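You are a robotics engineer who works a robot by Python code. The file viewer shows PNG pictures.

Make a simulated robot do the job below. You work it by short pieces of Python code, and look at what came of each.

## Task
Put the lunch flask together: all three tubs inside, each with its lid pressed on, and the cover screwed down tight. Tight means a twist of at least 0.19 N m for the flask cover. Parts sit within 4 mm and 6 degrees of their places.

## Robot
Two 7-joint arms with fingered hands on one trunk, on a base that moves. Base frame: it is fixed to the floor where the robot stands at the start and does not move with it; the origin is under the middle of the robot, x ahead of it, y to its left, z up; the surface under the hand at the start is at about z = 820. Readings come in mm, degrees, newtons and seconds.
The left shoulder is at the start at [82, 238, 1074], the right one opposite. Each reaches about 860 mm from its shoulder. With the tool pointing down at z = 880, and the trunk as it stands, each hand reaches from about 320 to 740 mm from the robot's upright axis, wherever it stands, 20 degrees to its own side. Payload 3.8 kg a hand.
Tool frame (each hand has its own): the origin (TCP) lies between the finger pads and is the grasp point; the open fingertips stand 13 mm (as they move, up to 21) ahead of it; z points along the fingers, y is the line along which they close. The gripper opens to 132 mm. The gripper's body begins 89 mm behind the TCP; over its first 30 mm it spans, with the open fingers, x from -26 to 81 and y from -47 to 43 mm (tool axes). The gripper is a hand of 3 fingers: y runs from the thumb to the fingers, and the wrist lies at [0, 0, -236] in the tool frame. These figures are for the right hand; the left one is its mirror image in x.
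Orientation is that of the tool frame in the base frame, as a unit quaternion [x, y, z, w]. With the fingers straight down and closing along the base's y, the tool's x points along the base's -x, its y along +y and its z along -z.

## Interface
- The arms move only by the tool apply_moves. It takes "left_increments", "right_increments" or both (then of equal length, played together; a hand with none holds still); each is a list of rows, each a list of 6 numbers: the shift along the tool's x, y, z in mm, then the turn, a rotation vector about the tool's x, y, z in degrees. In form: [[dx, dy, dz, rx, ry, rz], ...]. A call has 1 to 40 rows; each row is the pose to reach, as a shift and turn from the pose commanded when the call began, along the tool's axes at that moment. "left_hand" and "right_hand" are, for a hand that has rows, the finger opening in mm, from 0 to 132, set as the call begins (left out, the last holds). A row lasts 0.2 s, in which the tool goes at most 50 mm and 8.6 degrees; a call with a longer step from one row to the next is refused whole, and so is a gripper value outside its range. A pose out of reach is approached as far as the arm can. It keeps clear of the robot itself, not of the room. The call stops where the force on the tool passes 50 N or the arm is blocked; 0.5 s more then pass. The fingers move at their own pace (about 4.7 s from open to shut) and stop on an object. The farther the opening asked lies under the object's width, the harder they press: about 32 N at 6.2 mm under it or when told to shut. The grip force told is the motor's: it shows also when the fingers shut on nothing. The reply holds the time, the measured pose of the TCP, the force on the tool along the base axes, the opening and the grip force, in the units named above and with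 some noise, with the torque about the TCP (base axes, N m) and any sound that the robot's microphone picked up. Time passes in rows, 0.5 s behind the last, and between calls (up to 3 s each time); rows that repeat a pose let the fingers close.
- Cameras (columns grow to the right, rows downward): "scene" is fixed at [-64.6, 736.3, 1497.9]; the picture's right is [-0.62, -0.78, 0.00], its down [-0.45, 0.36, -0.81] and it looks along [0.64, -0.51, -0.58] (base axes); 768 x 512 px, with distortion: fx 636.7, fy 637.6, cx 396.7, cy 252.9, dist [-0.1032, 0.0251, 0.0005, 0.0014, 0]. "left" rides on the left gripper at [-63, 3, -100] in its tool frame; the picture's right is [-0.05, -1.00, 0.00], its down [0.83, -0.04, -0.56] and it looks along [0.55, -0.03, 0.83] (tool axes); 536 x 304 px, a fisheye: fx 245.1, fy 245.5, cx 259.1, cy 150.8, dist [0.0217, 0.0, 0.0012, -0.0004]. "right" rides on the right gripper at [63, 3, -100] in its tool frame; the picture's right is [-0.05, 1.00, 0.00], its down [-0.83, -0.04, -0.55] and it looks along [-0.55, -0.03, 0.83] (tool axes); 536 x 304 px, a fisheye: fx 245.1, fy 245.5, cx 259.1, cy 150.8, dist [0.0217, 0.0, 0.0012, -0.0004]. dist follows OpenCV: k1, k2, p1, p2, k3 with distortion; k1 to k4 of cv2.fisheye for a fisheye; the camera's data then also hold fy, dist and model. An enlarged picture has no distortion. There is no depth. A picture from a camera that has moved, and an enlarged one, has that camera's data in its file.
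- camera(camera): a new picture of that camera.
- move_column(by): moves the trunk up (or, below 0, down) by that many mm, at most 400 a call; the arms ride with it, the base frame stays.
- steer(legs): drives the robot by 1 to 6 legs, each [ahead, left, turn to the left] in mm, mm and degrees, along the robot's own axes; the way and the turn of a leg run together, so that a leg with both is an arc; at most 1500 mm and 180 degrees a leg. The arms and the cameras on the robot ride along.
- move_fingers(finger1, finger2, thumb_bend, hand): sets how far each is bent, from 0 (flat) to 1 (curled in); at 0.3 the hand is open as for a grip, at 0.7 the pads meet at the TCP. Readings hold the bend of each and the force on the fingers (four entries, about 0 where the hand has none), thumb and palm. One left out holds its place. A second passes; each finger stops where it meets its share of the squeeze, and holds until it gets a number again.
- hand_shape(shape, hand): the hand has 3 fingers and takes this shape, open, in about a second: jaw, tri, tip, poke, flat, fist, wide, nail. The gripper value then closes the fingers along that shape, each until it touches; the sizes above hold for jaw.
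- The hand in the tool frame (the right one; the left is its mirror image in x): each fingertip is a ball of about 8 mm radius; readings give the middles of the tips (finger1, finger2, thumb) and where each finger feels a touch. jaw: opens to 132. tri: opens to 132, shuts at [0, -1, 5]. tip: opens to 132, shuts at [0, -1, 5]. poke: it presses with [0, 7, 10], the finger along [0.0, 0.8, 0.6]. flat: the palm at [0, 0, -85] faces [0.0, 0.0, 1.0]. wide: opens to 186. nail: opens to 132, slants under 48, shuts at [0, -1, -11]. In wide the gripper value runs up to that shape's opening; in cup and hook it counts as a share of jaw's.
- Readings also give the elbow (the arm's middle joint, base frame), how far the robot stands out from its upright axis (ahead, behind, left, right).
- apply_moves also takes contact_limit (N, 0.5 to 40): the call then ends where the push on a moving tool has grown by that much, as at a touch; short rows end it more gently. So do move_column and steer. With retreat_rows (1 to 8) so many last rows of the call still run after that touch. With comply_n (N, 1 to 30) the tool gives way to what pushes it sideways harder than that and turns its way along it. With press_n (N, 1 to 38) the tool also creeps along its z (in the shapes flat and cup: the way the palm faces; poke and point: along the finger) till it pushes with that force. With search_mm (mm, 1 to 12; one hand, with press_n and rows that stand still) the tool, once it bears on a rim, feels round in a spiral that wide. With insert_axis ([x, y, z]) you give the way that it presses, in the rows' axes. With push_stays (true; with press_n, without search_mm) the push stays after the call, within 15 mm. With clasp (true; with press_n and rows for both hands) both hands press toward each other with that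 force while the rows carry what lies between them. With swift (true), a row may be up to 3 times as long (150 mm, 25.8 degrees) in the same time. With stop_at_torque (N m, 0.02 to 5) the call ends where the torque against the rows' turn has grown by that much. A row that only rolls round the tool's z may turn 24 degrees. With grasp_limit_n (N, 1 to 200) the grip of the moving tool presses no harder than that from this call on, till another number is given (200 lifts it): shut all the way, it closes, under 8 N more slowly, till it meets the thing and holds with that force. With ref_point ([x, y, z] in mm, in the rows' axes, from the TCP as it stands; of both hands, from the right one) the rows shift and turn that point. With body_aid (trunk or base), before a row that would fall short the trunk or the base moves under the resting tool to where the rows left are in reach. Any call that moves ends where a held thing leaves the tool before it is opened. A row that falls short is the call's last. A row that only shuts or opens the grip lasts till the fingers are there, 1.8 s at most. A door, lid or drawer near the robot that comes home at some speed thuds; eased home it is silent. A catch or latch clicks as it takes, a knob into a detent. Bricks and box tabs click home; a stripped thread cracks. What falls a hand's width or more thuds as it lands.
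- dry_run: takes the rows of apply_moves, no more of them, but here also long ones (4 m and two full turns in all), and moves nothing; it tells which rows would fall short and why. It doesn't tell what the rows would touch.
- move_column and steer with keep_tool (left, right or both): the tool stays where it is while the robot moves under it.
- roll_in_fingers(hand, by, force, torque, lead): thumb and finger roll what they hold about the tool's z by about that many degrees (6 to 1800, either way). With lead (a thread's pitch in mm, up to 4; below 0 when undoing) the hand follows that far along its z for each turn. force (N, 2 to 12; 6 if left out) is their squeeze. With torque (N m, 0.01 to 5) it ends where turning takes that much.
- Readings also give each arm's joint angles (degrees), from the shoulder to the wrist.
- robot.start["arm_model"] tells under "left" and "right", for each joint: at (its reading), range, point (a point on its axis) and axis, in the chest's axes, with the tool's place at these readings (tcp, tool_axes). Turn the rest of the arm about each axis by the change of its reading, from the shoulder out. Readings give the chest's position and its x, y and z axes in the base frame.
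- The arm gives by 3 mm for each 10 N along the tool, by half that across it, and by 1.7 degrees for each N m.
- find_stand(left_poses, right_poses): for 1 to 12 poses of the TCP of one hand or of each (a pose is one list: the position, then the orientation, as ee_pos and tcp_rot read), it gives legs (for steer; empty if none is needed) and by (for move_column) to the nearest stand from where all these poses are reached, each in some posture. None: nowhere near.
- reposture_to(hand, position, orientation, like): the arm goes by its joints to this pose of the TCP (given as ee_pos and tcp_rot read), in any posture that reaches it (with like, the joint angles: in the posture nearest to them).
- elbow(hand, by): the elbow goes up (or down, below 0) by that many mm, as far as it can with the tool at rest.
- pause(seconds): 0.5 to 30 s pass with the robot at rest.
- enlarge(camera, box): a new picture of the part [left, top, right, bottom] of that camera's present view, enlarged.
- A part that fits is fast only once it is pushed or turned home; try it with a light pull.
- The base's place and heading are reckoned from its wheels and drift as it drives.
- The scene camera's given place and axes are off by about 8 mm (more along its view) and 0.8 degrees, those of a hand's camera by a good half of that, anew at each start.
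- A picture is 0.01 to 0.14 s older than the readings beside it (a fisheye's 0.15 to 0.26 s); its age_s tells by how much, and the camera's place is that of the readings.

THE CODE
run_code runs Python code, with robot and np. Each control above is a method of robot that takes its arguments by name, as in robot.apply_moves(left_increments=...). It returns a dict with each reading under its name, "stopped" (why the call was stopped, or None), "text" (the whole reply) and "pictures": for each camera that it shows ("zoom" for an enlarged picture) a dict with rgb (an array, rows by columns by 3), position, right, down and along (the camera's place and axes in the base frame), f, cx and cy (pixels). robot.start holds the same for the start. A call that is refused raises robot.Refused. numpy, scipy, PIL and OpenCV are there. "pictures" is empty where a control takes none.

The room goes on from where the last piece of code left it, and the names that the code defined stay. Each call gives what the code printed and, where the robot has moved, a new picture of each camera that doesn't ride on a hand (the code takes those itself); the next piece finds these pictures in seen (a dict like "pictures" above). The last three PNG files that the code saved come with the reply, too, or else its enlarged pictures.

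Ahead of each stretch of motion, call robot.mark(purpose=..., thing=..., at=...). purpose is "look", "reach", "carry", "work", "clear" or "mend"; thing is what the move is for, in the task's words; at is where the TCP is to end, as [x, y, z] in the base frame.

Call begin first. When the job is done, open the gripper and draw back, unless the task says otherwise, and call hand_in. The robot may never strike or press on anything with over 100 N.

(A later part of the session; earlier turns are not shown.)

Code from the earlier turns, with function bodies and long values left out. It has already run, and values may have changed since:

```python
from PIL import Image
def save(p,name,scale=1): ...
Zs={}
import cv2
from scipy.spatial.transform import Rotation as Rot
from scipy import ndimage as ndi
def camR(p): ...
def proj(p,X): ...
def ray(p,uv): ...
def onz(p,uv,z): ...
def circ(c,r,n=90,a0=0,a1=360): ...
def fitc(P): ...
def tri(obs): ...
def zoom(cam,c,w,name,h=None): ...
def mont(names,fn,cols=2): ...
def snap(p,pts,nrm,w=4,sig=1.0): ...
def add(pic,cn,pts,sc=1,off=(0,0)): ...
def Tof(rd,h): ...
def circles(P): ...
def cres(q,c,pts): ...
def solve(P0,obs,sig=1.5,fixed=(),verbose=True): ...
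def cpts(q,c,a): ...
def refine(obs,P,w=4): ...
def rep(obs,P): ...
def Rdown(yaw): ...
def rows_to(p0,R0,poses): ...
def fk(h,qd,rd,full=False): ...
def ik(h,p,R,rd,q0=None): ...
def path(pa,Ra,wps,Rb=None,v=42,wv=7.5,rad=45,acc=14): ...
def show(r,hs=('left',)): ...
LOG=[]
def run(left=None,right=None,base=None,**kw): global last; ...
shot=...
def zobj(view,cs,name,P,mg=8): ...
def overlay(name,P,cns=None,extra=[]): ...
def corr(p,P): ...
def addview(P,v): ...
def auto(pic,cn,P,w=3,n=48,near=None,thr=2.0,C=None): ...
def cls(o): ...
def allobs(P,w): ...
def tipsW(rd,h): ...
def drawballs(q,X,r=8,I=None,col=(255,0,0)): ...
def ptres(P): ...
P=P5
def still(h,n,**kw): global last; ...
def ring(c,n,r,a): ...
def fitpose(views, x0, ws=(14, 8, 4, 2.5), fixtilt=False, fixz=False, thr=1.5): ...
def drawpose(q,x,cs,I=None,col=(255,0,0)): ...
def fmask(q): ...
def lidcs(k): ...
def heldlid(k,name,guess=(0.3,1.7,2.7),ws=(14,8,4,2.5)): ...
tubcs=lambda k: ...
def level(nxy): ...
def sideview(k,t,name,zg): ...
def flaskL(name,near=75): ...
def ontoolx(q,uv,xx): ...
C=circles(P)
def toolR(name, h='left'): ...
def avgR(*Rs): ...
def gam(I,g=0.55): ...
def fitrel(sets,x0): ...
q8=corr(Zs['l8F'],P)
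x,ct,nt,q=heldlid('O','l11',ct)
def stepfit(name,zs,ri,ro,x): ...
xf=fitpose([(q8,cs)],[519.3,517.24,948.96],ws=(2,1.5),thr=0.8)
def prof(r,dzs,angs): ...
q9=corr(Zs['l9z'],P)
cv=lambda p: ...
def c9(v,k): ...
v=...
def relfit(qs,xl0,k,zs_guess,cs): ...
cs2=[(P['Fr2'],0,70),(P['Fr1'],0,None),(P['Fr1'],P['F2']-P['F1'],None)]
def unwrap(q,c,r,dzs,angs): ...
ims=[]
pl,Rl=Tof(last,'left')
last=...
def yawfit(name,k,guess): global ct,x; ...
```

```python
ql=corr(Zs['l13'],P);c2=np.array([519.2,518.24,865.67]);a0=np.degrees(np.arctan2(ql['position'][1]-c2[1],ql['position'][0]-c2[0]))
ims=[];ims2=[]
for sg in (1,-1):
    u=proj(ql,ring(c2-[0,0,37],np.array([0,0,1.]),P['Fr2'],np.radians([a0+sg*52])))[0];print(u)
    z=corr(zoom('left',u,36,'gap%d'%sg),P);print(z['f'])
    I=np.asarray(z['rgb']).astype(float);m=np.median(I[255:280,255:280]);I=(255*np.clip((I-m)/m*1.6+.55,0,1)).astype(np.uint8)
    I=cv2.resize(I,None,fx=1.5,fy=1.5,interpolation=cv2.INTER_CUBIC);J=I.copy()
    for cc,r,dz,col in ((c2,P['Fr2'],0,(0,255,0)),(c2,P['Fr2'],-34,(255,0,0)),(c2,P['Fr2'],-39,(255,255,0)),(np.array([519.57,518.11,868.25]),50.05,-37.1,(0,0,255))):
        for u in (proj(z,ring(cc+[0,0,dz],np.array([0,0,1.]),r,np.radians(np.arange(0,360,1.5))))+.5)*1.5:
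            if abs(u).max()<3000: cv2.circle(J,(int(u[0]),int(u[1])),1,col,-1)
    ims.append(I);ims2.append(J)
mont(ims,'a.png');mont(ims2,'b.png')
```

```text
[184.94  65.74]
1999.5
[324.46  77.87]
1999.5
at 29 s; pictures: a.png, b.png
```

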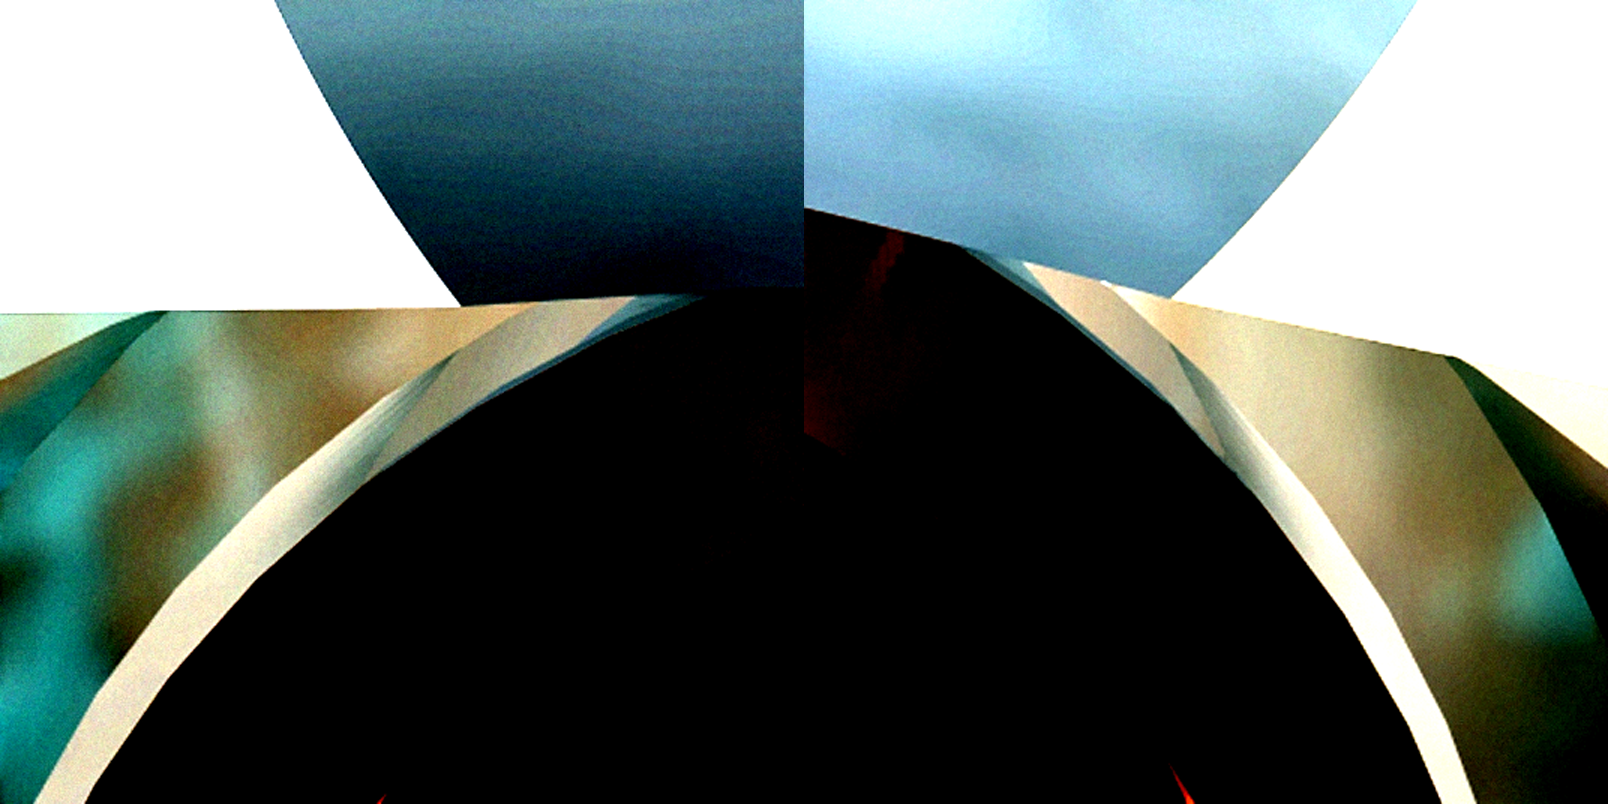

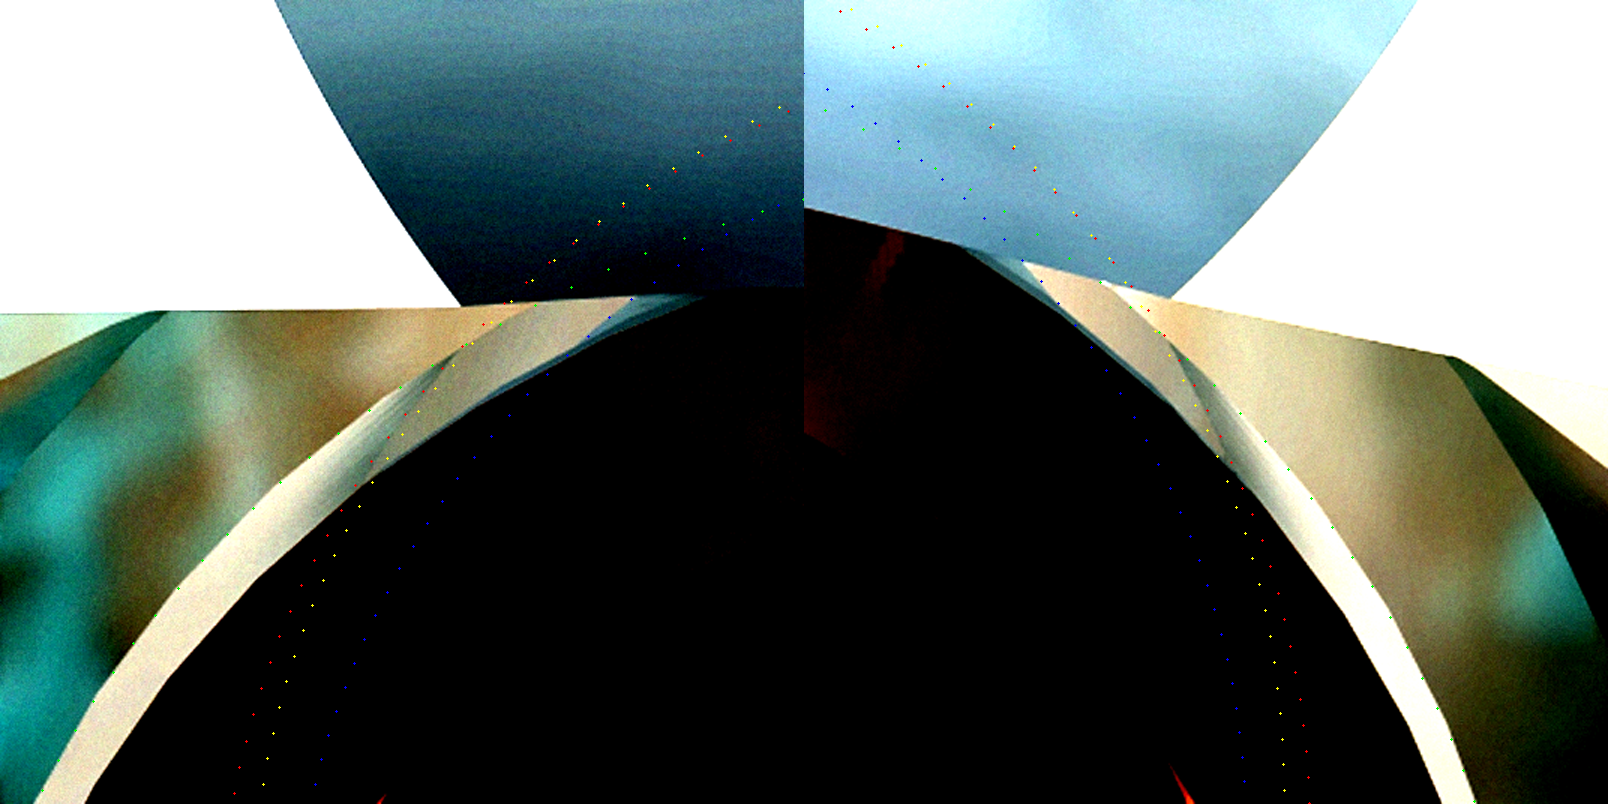

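```python
pl,Rl=Tof(last,'left')
Rc=avgR(Tof(LOG[-2],'left')[1] if False else Rot.from_euler('z',20,degrees=True).as_matrix()@avgR(toolR('l10'),toolR('l11'),toolR('l9')),toolR('l12'))
pc=np.array([520.6,515.1,868.6]);base_=pc-[0,0,10.5]
robot.mark(purpose='clear',thing='small tub with its lid',at=[520.6,515.1,985.])
PL=[(pc+[0,0,z],Rc) for z in (-3,0,0.5,2.5,9,22,42,66,92,112)]
run(left=PL,base={'left':(base_,Rc)},left_hand=22)
save(shot('left','l14'),'a.png',2)
```

```text
t 31.5 stopped: None
left pos [518.1 516.3 981. ] yaw 19.8 tilt [-0.1   0.56] F [-0.5, -0.6, 0.2] T [-0.03, -0.01, 0.01] w 22.5 gf 0.0
   ff [0.0, 0.1, 0.0, 0.0, 0.0, 0.1] tips [[-11.5, 18.6, 5.4], [12.0, 19.3, 5.1], [0.4, -20.0, 3.7]] q [97.2, 92.3, -55.1, 73.2, -84.3, 104.0, -63.3]
    ["left joints allow a turn about the tool's z of: [110.0, -230.0]"]
at 32 s; pictures: scene, a.png
```

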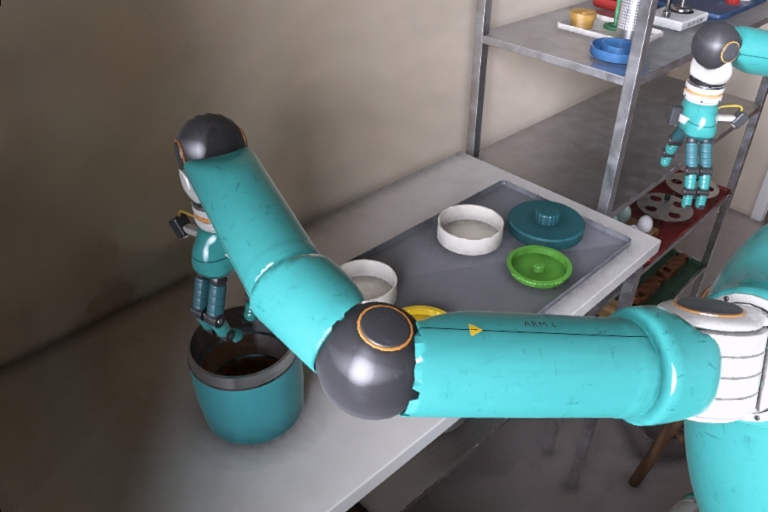

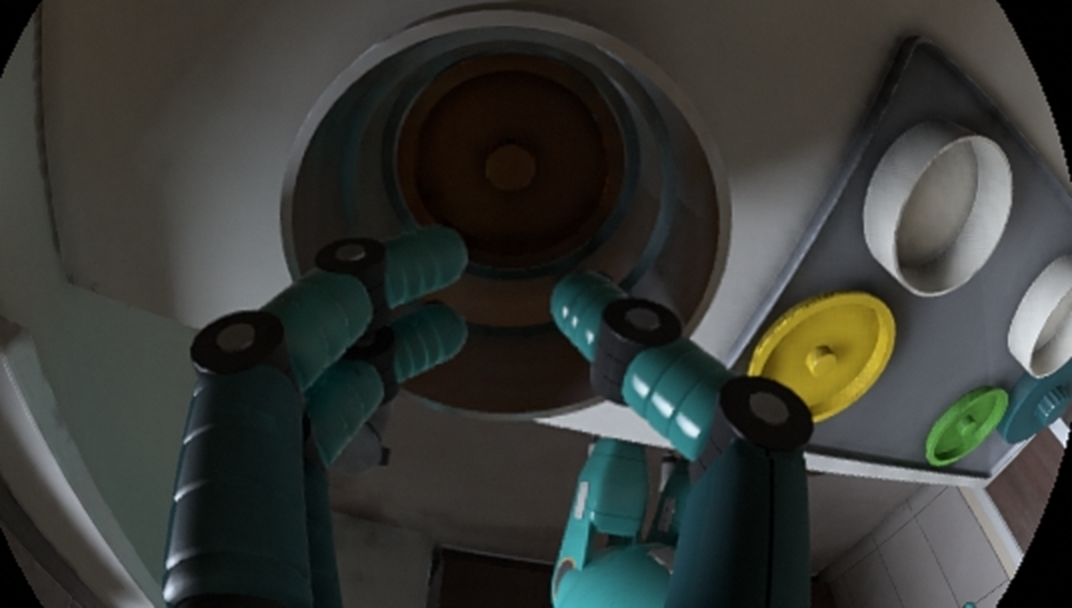

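```python
def nowpose(name,h='left'):
    p,R=Tof(last,h);R=avgR(R,toolR(name,h));off=np.array([-62.9,2.5,-100.4]) if h=='left' else np.array([62.7,2.5,-100.4])
    p2=np.asarray(Zs[name]['position'])-R@off;print('  pose read',p,'cam',p2);return (p+p2)/2,R
pl,Rl=nowpose('l14');YAW=20;Rg=Rdown(YAW);KO=np.array([0.2,2.8,0])
tg=np.array([P['Gx'],P['Gy'],868])-Rg@KO
PL=path(pl,Rl,[[510,380,985],[tg[0],tg[1]+10,915],tg],Rg,v=48,acc=14,rad=[80,50])
print(robot.dry_run(left_increments=rows_to(pl,Rl,PL))['text'].split('\n')[0],len(PL))
robot.mark(purpose='reach',thing='lid of the middle tub',at=[float(tg[0]),float(tg[1]),841.])
run(left=PL,base={'left':(pl,Rl)},left_hand=28)
def freelid(k,name):
    shot('left',name);q=fmask(corr(zobj(name,[C[k+'_top']],name+'z',P,mg=10),P))
    x=fitpose([(q,lidcs(k))],C[k+'_top'][:3],ws=(12,8,4,2.5));R=toolR(name);p2=np.asarray(Zs[name]['position'])-R@np.array([-62.9,2.5,-100.4])
    ct=R.T@(x[:3]-p2);n=np.array([x[3],x[4],1.]);nt=R.T@n/np.linalg.norm(n);print('  lid in tool',ct,np.degrees(nt[:2]));return x,ct,nt,q
x,ct,nt,q=freelid('G','l15');Image.fromarray(drawpose(q,x,lidcs('G'))).save('a.png')
for nm,xx in (('l3',[655.44,144.38,838.59]),('l4',[489.26,104.99,881.31]),('l8',[521.06,517.14,998.64])):
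    R=toolR(nm);print(nm,R.T@(xx-(Zs[nm]['position']-R@np.array([-62.9,2.5,-100.4]))))
```

```text
pose read [518.1 516.3 981. ] cam [520.42 514.33 980.4 ]
every row is in reach 15
t 34.9 stopped: None
left pos [487.8 -34.4 865.9] yaw 20.4 tilt [-0.04  0.23] F [0.3, -0.6, 0.0] T [0.0, -0.04, -0.02] w 28.1 gf 0.0
   ff [0.0, 0.0, 0.0, 0.0, 0.0, 0.0] tips [[-12.8, 22.5, 4.8], [11.8, 22.2, 4.5], [-0.3, -23.0, 3.9]] q [110.6, 32.0, -67.6, 88.8, -92.5, 95.9, 10.7]
    ["left joints allow a turn about the tool's z of: [180.0, -160.0]"]
  fit c [483.19 -32.63 837.65] tilt deg [0.02 0.14] inl 128 / 133
  lid in tool [ 4.58  3.83 29.54] [-0.08  0.39]
l3 [0.65 3.76 2.1 ]
l4 [0.66 3.83 2.16]
l8 [0.66 4.16 2.02]
at 35 s; pictures: scene, a.png
```

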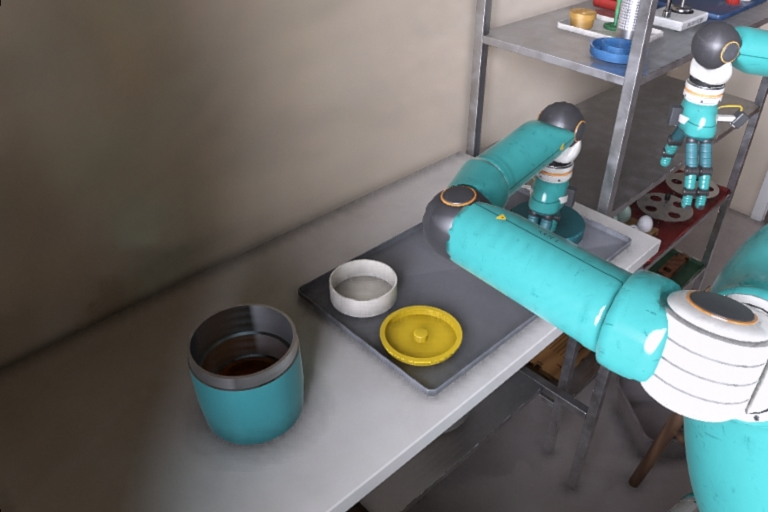

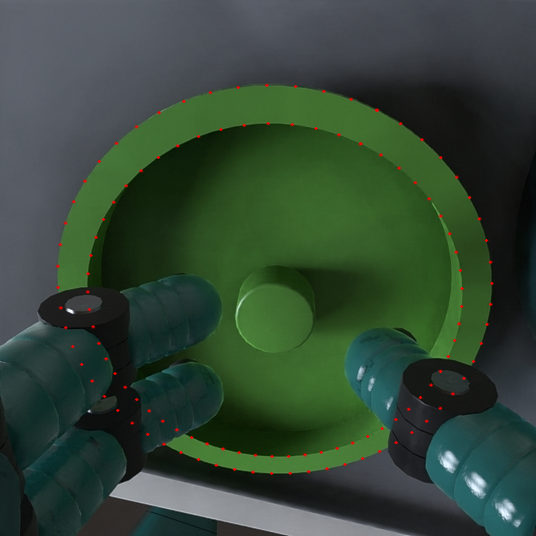

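```python
HELD=np.array([0.66,3.75,2.1])
def take(ct,nt):
    global last
    d=ct-HELD+[0,0,0.2];rv=np.degrees([nt[1],-nt[0],0])*0.8
    rows=[[float(v) for v in np.r_[d[:2]*a,d[2]-b*d[2],rv*a]] for a,b in ((.45,.78),(.85,.48),(1,.22),(1,.07),(1,0))]
    last=robot.apply_moves(left_increments=rows);show(last)
    if last['left_force'][2]<1.0: still('left',2,press_n=3)
    still('left',2,left_hand=0,press_n=3,grasp_limit_n=20)
take(ct,nt)
x,ct,nt,q=freelid('G','l16');Image.fromarray(drawpose(q,x,lidcs('G'))).save('a.png')
```

```text
t 36.1 stopped: None
left pos [485.6 -34.4 840.6] yaw 20.4 tilt [ 0.42 -0.39] F [-0.2, 1.1, 6.4] T [0.01, 0.03, -0.04] w 28.9 gf 0.1
   ff [1.3, 2.7, 0.0, 0.0, 2.5, 0.1] tips [[-12.8, 22.5, 4.8], [11.8, 22.2, 4.5], [-0.3, -23.0, 3.9]] q [108.3, 31.8, -69.0, 90.1, -95.0, 93.5, 11.5]
    ['left_touch: [[-8.6, 21.3, 13.7], [12.7, 20.8, 13.2], [1.8, -25.1, 14.4]]', "left joints allow a turn about the tool's z of: [180.0, -160.0]"]
t 37.9 stopped: None
left pos [485.  -36.2 840.5] yaw 20.4 tilt [ 0.29 -0.3 ] F [-0.3, 0.7, 1.7] T [0.03, 0.01, 0.02] w 14.4 gf 19.6
   ff [9.2, 7.9, 0.0, 0.1, 18.8, 0.0] tips [[-11.8, 18.2, 4.5], [12.3, 17.5, 3.4], [-0.1, -10.3, 2.6]] q [108.3, 31.7, -69.0, 90.2, -94.9, 93.6, 11.6]
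    ['left_mean force: [0.28, -0.25, 1.74]', 'left_touch: [[-7.9, 14.0, 5.4], [7.3, 14.7, 4.3], [0.0, -5.1, 4.8]]', 'right_mean force: [-0.13, -0.04, 0.43]', "left joints allow a turn about the tool's z of: [180.0, -160.0]"]
  fit c [481.09 -29.27 838.57] tilt deg [0.11 0.06] inl 128 / 132
  lid in tool [0.34 8.06 1.97] [-0.42 -0.26]
at 38 s; pictures: scene, a.png
```

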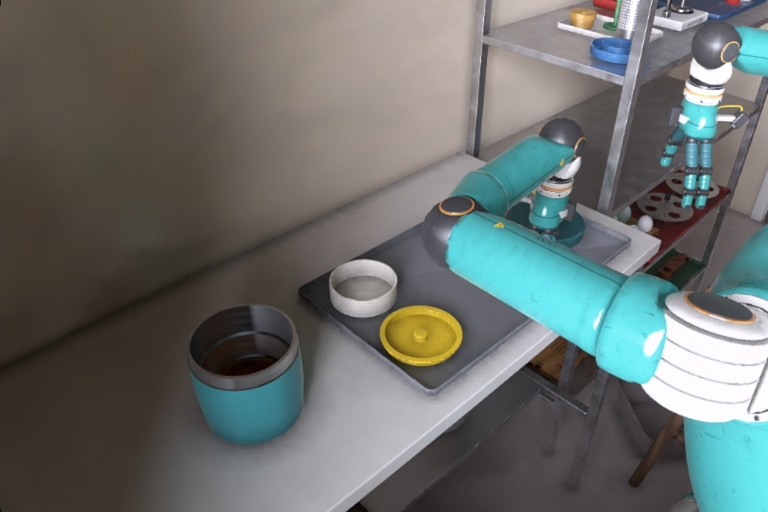

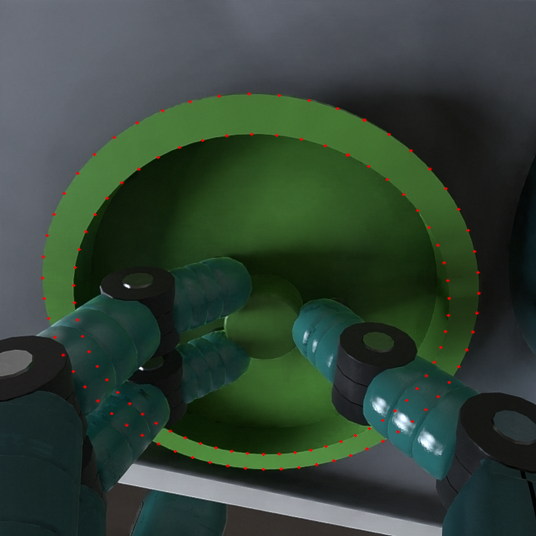

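```python
OFF=np.array([-62.9,2.5,-100.4])
def held(k,name,ct0,ws=(10,6,4,2.5)):
    shot('left',name);R=toolR(name);p2=np.asarray(Zs[name]['position'])-R@OFF;c=p2+R@ct0
    q=fmask(corr(zobj(name,[(c[0],c[1],c[2],P[k+'r']+6)],name+'z',P,mg=8),P))
    x=fitpose([(q,lidcs(k))],c,ws=ws);ct=R.T@(x[:3]-p2);n=np.array([x[3],x[4],1.]);nt=R.T@n/np.linalg.norm(n);print('  lid in tool',ct,np.degrees(nt[:2]));return x,ct,nt,q
def carry_lid(k,t,name_from,thing):
    pl,Rl=nowpose(name_from);n=Rl@nt;Rn=level(n[:2])@Rl
    tg=np.array([P[t+'x'],P[t+'y'],P['z0']+P['th']+13+9])-Rn@ct
    robot.mark(purpose='carry',thing=thing,at=[float(v) for v in tg-[0,0,18]])
    e=(pl-tg)*[1,1,0];e=e/np.linalg.norm(e)
    run(left=path(pl,Rl,[[pl[0],pl[1],897],np.r_[tg[:2]+e[:2]*15,897],tg],Rn,v=44,acc=10,rad=[35,30]),base={'left':(pl,Rl)})
carry_lid('G','C','l16','lid of the middle tub')
x,ct,nt,q=held('G','l17',ct)
ql=corr(Zs['l17z'],P)
xt=fitpose([(ql,[(P['Cr'],-P['th'],35)])],C['C_top'][:3],ws=(7,4,2),fixtilt=True,fixz=True);print('lid-tub',x[:3]-xt[:3])
Image.fromarray(drawpose(ql,xt,tubcs('C'),I=drawpose(q,x,lidcs('G')),col=(0,0,255))).resize((1072,1072),Image.LANCZOS).save('a.png')
zoom('scene',(362,275),120,'s17');save(Zs['s17'],'b.png')
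shot('right','r17');zobj('r17',[C['C_bot'],(x[0],x[1],x[2]+10,57)],'r17z',P);save(Zs['r17z'],'c.png',1.5)
```

```text
pose read [485.  -36.2 840.5] cam [484.11 -36.79 840.66]
t 40.8 stopped: None
left pos [624.4 251.4 883.8] yaw 20.4 tilt [ 0.29 -0.3 ] F [-0.2, 0.3, 0.0] T [-0.02, 0.02, 0.0] w 14.4 gf 20.4
   ff [9.1, 7.8, 0.1, 0.0, 17.6, 0.1] tips [[-11.8, 18.2, 4.5], [12.3, 17.5, 3.4], [-0.1, -10.3, 2.6]] q [103.8, 58.9, -63.1, 71.5, -91.7, 95.9, -33.9]
    ['left_touch: [[-8.2, 13.5, 5.6], [7.1, 14.3, 5.6], [-0.5, -5.0, 4.2]]', "left joints allow a turn about the tool's z of: [130.0, -200.0]"]
  fit c [619.5  258.01 881.1 ] tilt deg [0.16 0.04] inl 130 / 134
  lid in tool [0.35 8.09 2.01] [-0.32 -0.19]
  fit c [616.88 258.55 859.71] tilt deg [0. 0.] inl 29 / 38
lid-tub [ 2.62 -0.54 21.4 ]
at 41 s; pictures: scene, a.png, b.png, c.png
```

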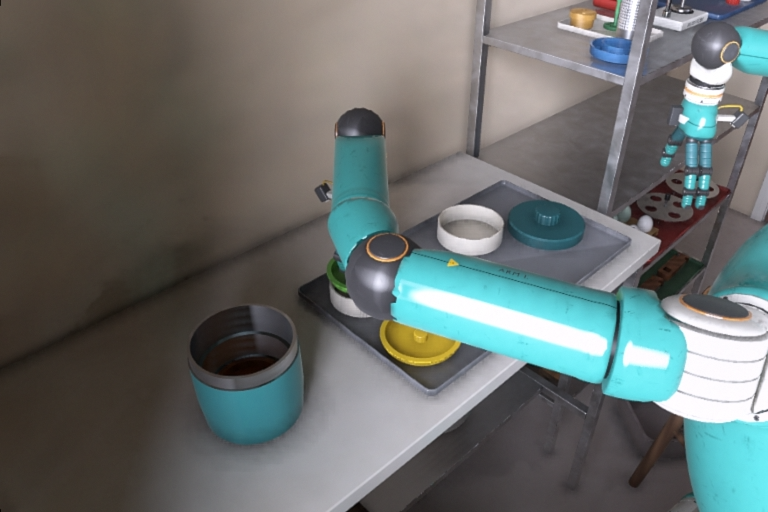

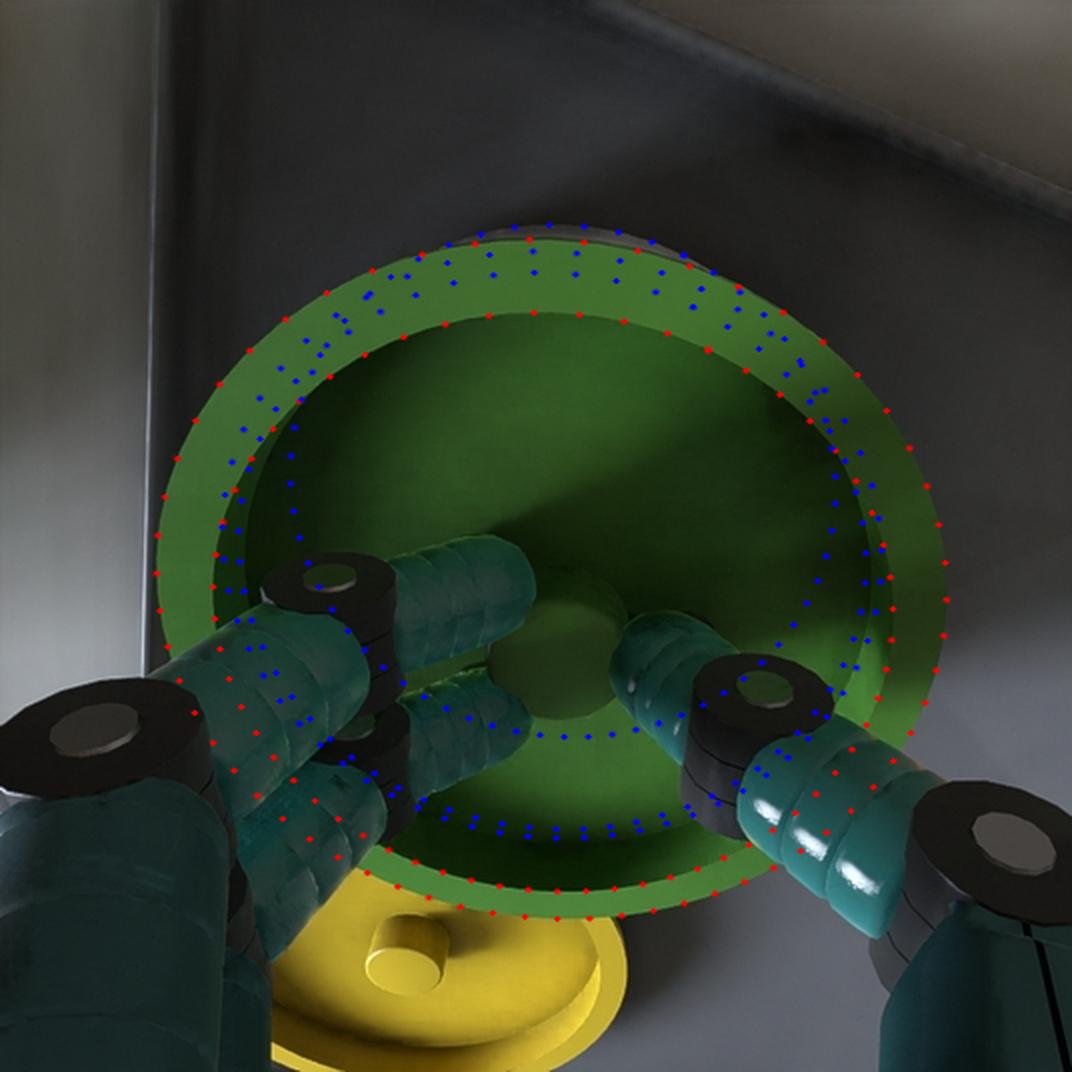

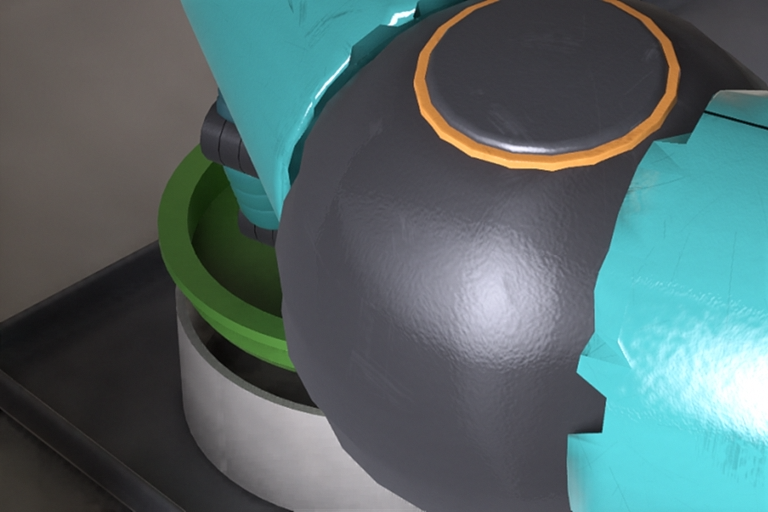

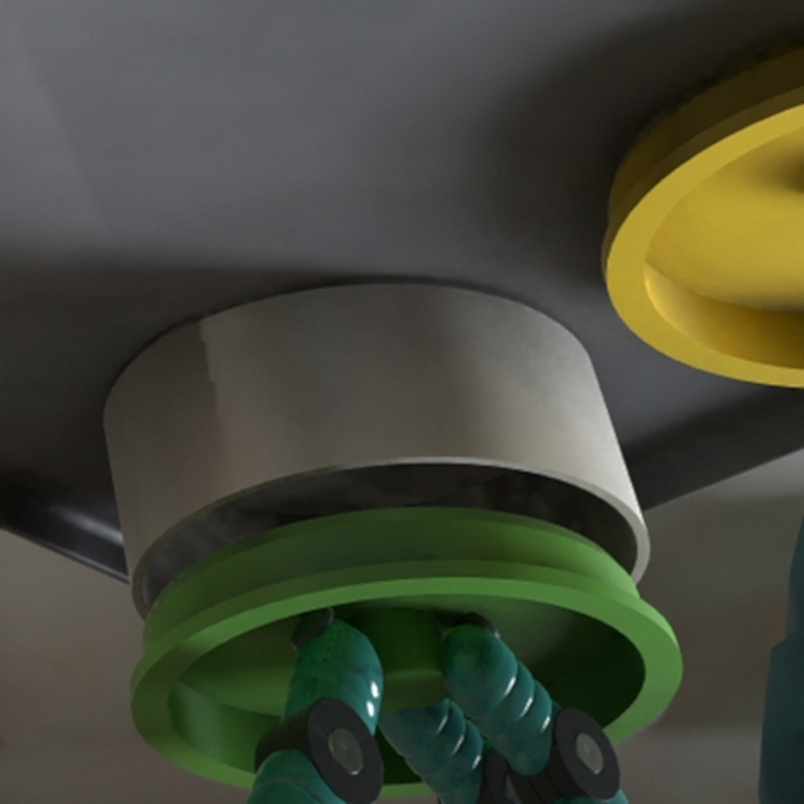

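```python
def lidtub(k,t,names,x0):
    V=[];VT=[]
    for nm in names:
        q_=corr(Zs[nm],P);xt=fitpose([(q_,tubcs(t))],C[t+'_top'][:3],ws=(4,2.5,2),fixtilt=True,fixz=True)
        q_['position']=q_['position']+np.array(C[t+'_top'][:3])-xt[:3];V.append((fmask(q_),lidcs(k)+[(P[k+'r']-P['lp'],-13.05,60)]))
    xl=fitpose(V,x0,ws=(7,5,3,2),fixtilt=True);print('lid-tub',xl[:3]-C[t+'_top'][:3])
    mont([drawpose(q_,xl,cs) for q_,cs in V],'a.png');return xl
xl=lidtub('G','C',['s17','r17z'],[621,257,881.3])
z=fmask(corr(zobj('l17',[C['Y_top']],'l17Y',P),P));xy=fitpose([(z,lidcs('Y'))],C['Y_top'][:3],ws=(10,6,3,2),fixtilt=True);print(xy[:3]-C['Y_top'][:3])
```

```text
fit c [619.15 256.33 859.71] tilt deg [0. 0.] inl 52 / 68
  fit c [620.58 260.11 859.71] tilt deg [0. 0.] inl 87 / 119
  fit c [621.95 256.7  881.48] tilt deg [0. 0.] inl 176 / 290
lid-tub [ 2.84  0.26 21.77]
  fit c [476.63 251.58 839.14] tilt deg [0. 0.] inl 82 / 87
[-2.15  2.43  0.49]
at 41 s; pictures: a.png
```

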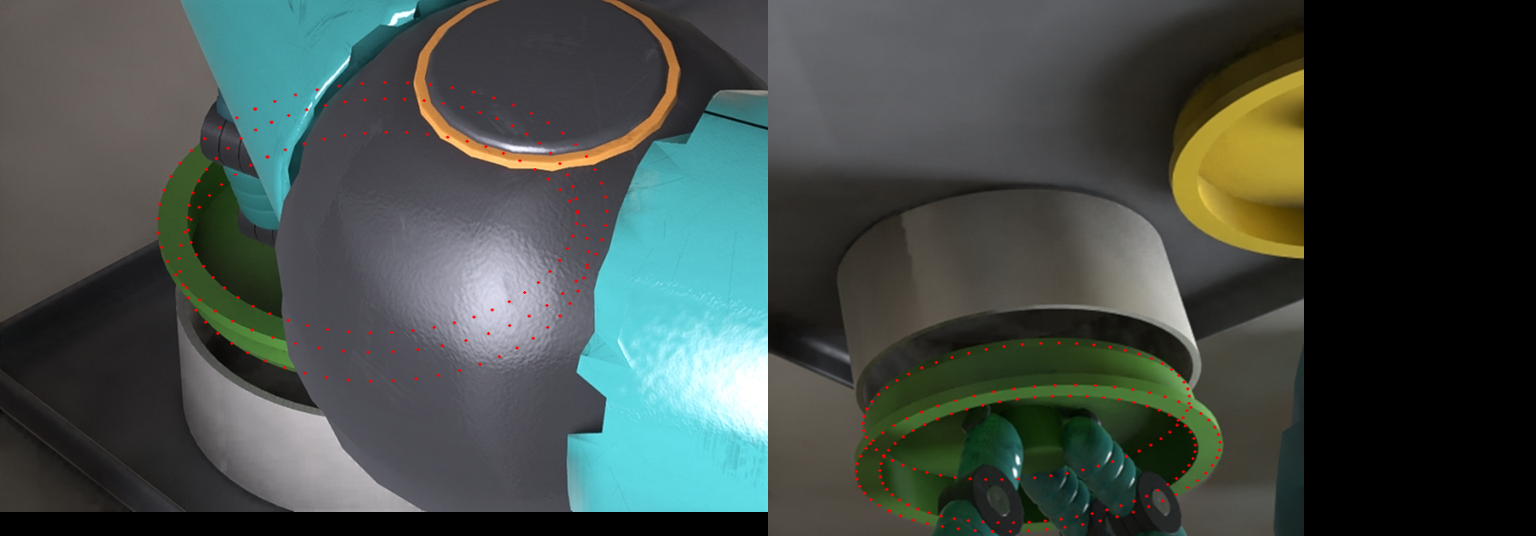

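```python
def seat(off,name,thing):
    pl,Rl=nowpose(name);d=np.array([-off[0],-off[1],0]);h=off[2]-4.5   # travel to the snap's resistance
    zs=[2,4.5,7,9.5,12,14,15.7,h,h+1.2,h+2.4,h+3.6]
    run(left=[(pl+d*min(1,(i+1)/1.6)-[0,0,z],Rl) for i,z in enumerate(zs)],base={'left':(pl,Rl)},contact_limit=5)
    went=pl[2]-last['left_ee_pos'][2];print('went',went,'of',h)
    if went>h-3.5:
        robot.mark(purpose='work',thing=thing,at=[float(v) for v in pl+d-[0,0,h+1.3]])
        still('left',6,press_n=25);return True
ok=seat([2.7,-0.1,21.6],'l17','lid of the middle tub')
shot('right','r18');zobj('r18',[C['C_bot'],C['C_top']],'r18z',P);save(Zs['r18z'],'c.png',1.5)
```

```text
pose read [624.4 251.4 883.8] cam [622.72 250.33 883.14]
t 43.5 stopped: stopped in row 11 (left hand): the force on the tool changed by as much as was asked; the commanded pose now lies on the row's line, as far along as the tool got
left pos [621.2 247.7 866.8] yaw 20.4 tilt [ 0.29 -0.3 ] F [-0.2, -0.2, 1.1] T [0.0, 0.0, -0.02] w 14.5 gf 20.1
   ff [9.8, 8.2, 0.0, 0.0, 18.4, 0.0] tips [[-11.8, 18.2, 4.5], [12.3, 17.5, 3.4], [-0.1, -10.3, 2.6]] q [102.0, 59.0, -63.4, 72.8, -92.3, 94.2, -33.1]
    ['left_touch: [[-7.6, 14.3, 5.1], [6.7, 15.1, 4.1], [0.5, -6.0, 4.2]]', "left joints allow a turn about the tool's z of: [130.0, -200.0]", "stopped in row 11 (left hand): the force on the tool changed by as much as was asked; the commanded pose now lies on the row's line, as far along as the tool got"]
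went 16.669348536348934 of 17.1
t 44.9 stopped: None
left pos [621.6 249.3 864.6] yaw 20.4 tilt [ 0.74 -0.22] F [-3.5, 1.0, 25.4] T [0.14, 0.16, 0.02] w 16.0 gf 19.6
   ff [17.6, 14.6, 0.0, 0.1, 28.4, 0.0] tips [[-11.9, 18.8, 4.5], [11.6, 18.6, 4.4], [-0.2, -8.7, 3.2]] q [101.7, 58.8, -63.3, 72.6, -92.7, 93.7, -33.3]
    ['left_mean force: [-2.24, 1.66, 17.87]', 'left_touch: [[-7.9, 15.6, 7.6], [10.3, 16.1, 7.8], [0.9, -6.3, 7.7]]', 'right_mean force: [0.16, -0.08, 0.24]', "left joints allow a turn about the tool's z of: [130.0, -200.0]", 'heard: snap']
at 45 s; pictures: scene, c.png
```

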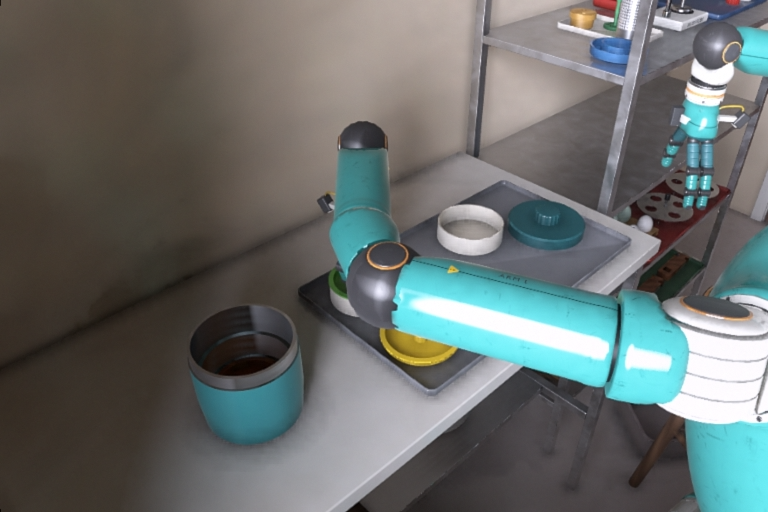

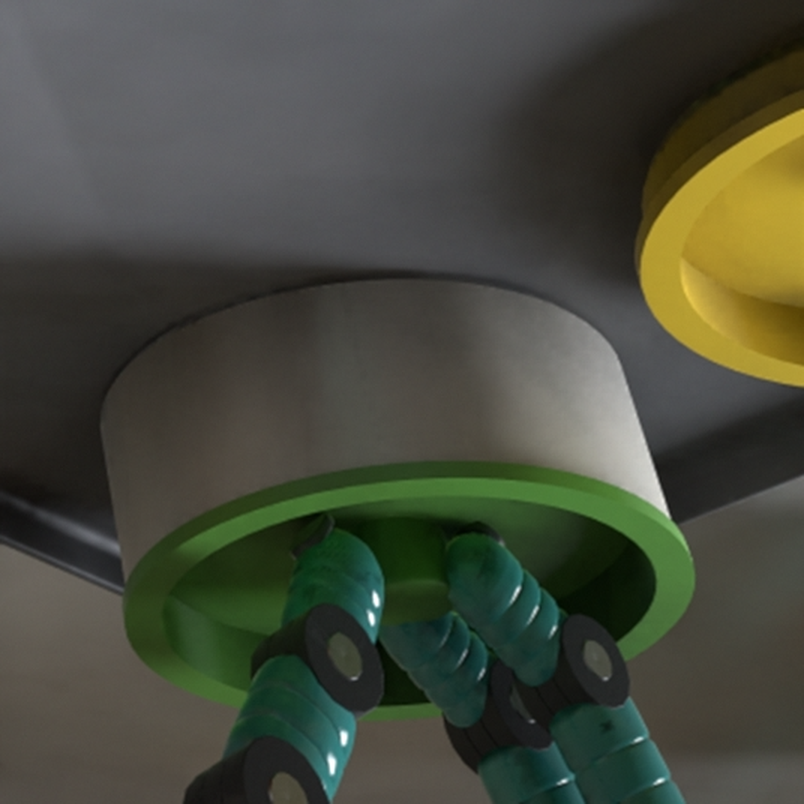

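```python
pl,Rl=Tof(last,'left')
robot.mark(purpose='work',thing='middle tub with its lid',at=[float(v) for v in pl+[0,0,14]])
run(left=[(pl+[0,0,z],Rl) for z in (7,16,26)])
x,ct,nt,q=held('G','l19',ct)
shot('right','r19');zobj('r19',[C['C_bot'],(x[0],x[1],x[2],57)],'r19z',P);save(Zs['r19z'],'c.png',1.3)
```

```text
t 45.9 stopped: None
left pos [621.2 248.5 878. ] yaw 20.4 tilt [ 0.38 -0.16] F [-0.5, 0.3, -0.7] T [0.0, -0.01, 0.02] w 15.6 gf 19.8
   ff [10.0, 8.2, 0.0, 0.0, 18.5, 0.0] tips [[-12.7, 18.2, 3.1], [11.5, 18.0, 3.5], [-0.2, -10.0, 2.8]] q [103.0, 59.2, -63.0, 72.6, -92.0, 95.3, -33.2]
    ['left_touch: [[-8.1, 15.7, 5.4], [7.2, 14.6, 3.8], [0.2, -4.4, 4.1]]', "left joints allow a turn about the tool's z of: [130.0, -200.0]"]
  fit c [617.94 254.65 875.54] tilt deg [0.08 0.21] inl 125 / 133
  lid in tool [0.34 8.43 1.78] [-0.48 -0.06]
at 46 s; pictures: scene, c.png
```

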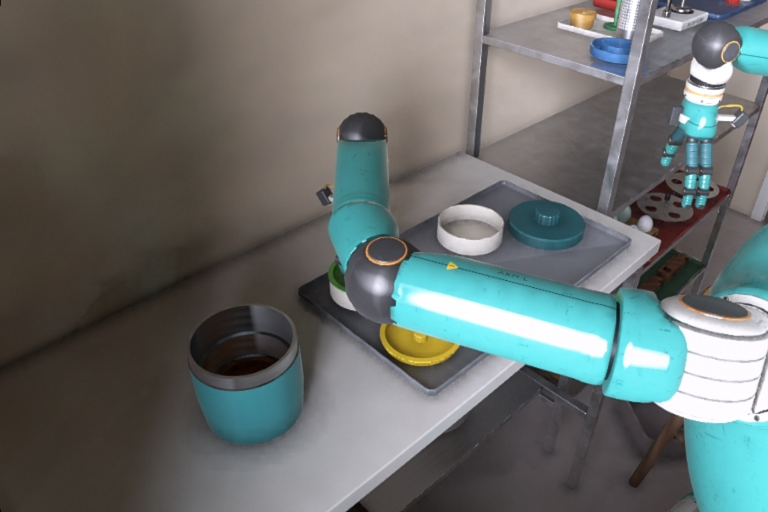

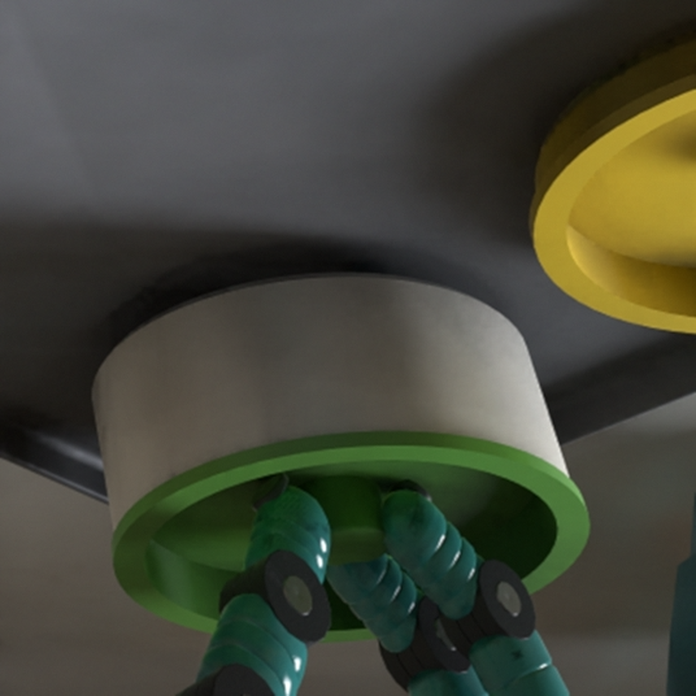

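```python
def carry_tub(name_from,thing):
    pl,Rl=nowpose(name_from);n=Rl@nt;Rn=level(n[:2])@Rl
    tg=np.array([P['Fx'],P['Fy'],P['Fz']+37+12])-Rn@ct
    e=(pl-tg)[:2];L=np.linalg.norm(e);e/=L
    PL=path(pl,Rl,[np.r_[pl[:2]-e*5,925],np.r_[tg[:2]+e*175,1013],np.r_[tg[:2]+e*8,1013],tg],Rn,v=44,acc=11,rad=[40,70,30])
    t=robot.dry_run(left_increments=rows_to(pl,Rl,PL))['text'].split('\n')[0];print(t,len(PL));assert t.startswith('every')
    robot.mark(purpose='carry',thing=thing,at=[float(v) for v in tg])
    run(left=PL,base={'left':(pl,Rl)})
def overflask(k,t,name):
    global x,ct,nt
    x,ct,nt,q=held(k,name,ct)
    z=robot.enlarge(camera='left',box=[130,0,380,150])['pictures']['zoom'];z['cam']='left';Zs[name+'F']=z;qf=corr(z,P)
    shot('scene','s'+name);zobj('s'+name,[C['F_sho'],(x[0],x[1],x[2]+10,60)],'s'+name+'z',P);qs=fmask(corr(Zs['s'+name+'z'],P))
    cs=lidcs(k)+[(P[t+'r'],-37.1,70)];xs=fitpose([(qs,cs)],x,ws=(12,8,5,2.5));qs.pop('mask')
    xfs=fitpose([(qs,[(P['Fri'],0,80),(P['Fro'],0,80),(P['Frs'],-P['Fs'],70)])],[P['Fx'],P['Fy'],P['Fz']],ws=(5,3,2),fixtilt=True)
    m=np.zeros(qf['rgb'].shape[:2],np.uint8)
    for r,dz in ((P[k+'r']+.6,0),(P[t+'r']+.6,-37)): cv2.fillPoly(m,[proj(qf,circ(x[:3]+[0,0,dz],r)).round().astype(np.int32)],1)
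    qf['mask']=m>0
    xf=fitpose([(qf,[(P['Fri'],0,85),(P['Fro'],0,85),(P['Frs'],-P['Fs'],25)])],x[:3]-(xs[:3]-xfs[:3]),ws=(6,4,3,2),fixtilt=True,thr=1)
    print('lid-flask: hand',x[:3]-xf[:3],'scene',xs[:3]-xfs[:3])
    mont([drawpose(qf,xf,[(P['Fri'],0,0),(P['Fro'],0,0)]),drawpose(qs,xs,cs)],'a.png');return xs,xfs,xf
carry_tub('l19','middle tub with its lid')
xs,xfs,xf=overflask('G','C','l20')
```

```text
pose read [621.2 248.5 878. ] cam [621.18 246.81 877.37]
every row is in reach 11
t 48.4 stopped: None
left pos [525.9 513.6 997.6] yaw 20.3 tilt [0.17 0.38] F [0.1, 0.5, -1.3] T [-0.02, -0.01, 0.02] w 15.5 gf 20.2
   ff [9.8, 8.2, 0.0, 0.0, 18.6, 0.1] tips [[-12.7, 18.2, 3.1], [11.5, 18.0, 3.5], [-0.2, -10.0, 2.8]] q [105.4, 92.0, -62.5, 71.2, -82.9, 104.8, -63.5]
    ['left_touch: [[-7.7, 15.0, 4.9], [6.5, 15.3, 3.9], [0.1, -4.2, 3.6]]', "left joints allow a turn about the tool's z of: [100.0, -230.0]"]
  fit c [522.01 519.91 996.24] tilt deg [ 0.16 -0.4 ] inl 124 / 133
  lid in tool [0.34 8.44 1.84] [-0.52 -0.01]
  fit c [522.86 520.32 997.14] tilt deg [ 0.29 -0.48] inl 135 / 142
  fit c [520.49 517.97 950.14] tilt deg [0. 0.] inl 110 / 118
  fit c [519.37 518.56 948.96] tilt deg [0. 0.] inl 53 / 96
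lid-flask: hand [ 2.64  1.36 47.28] scene [ 2.37  2.35 46.99]
at 48 s; pictures: scene, a.png
```

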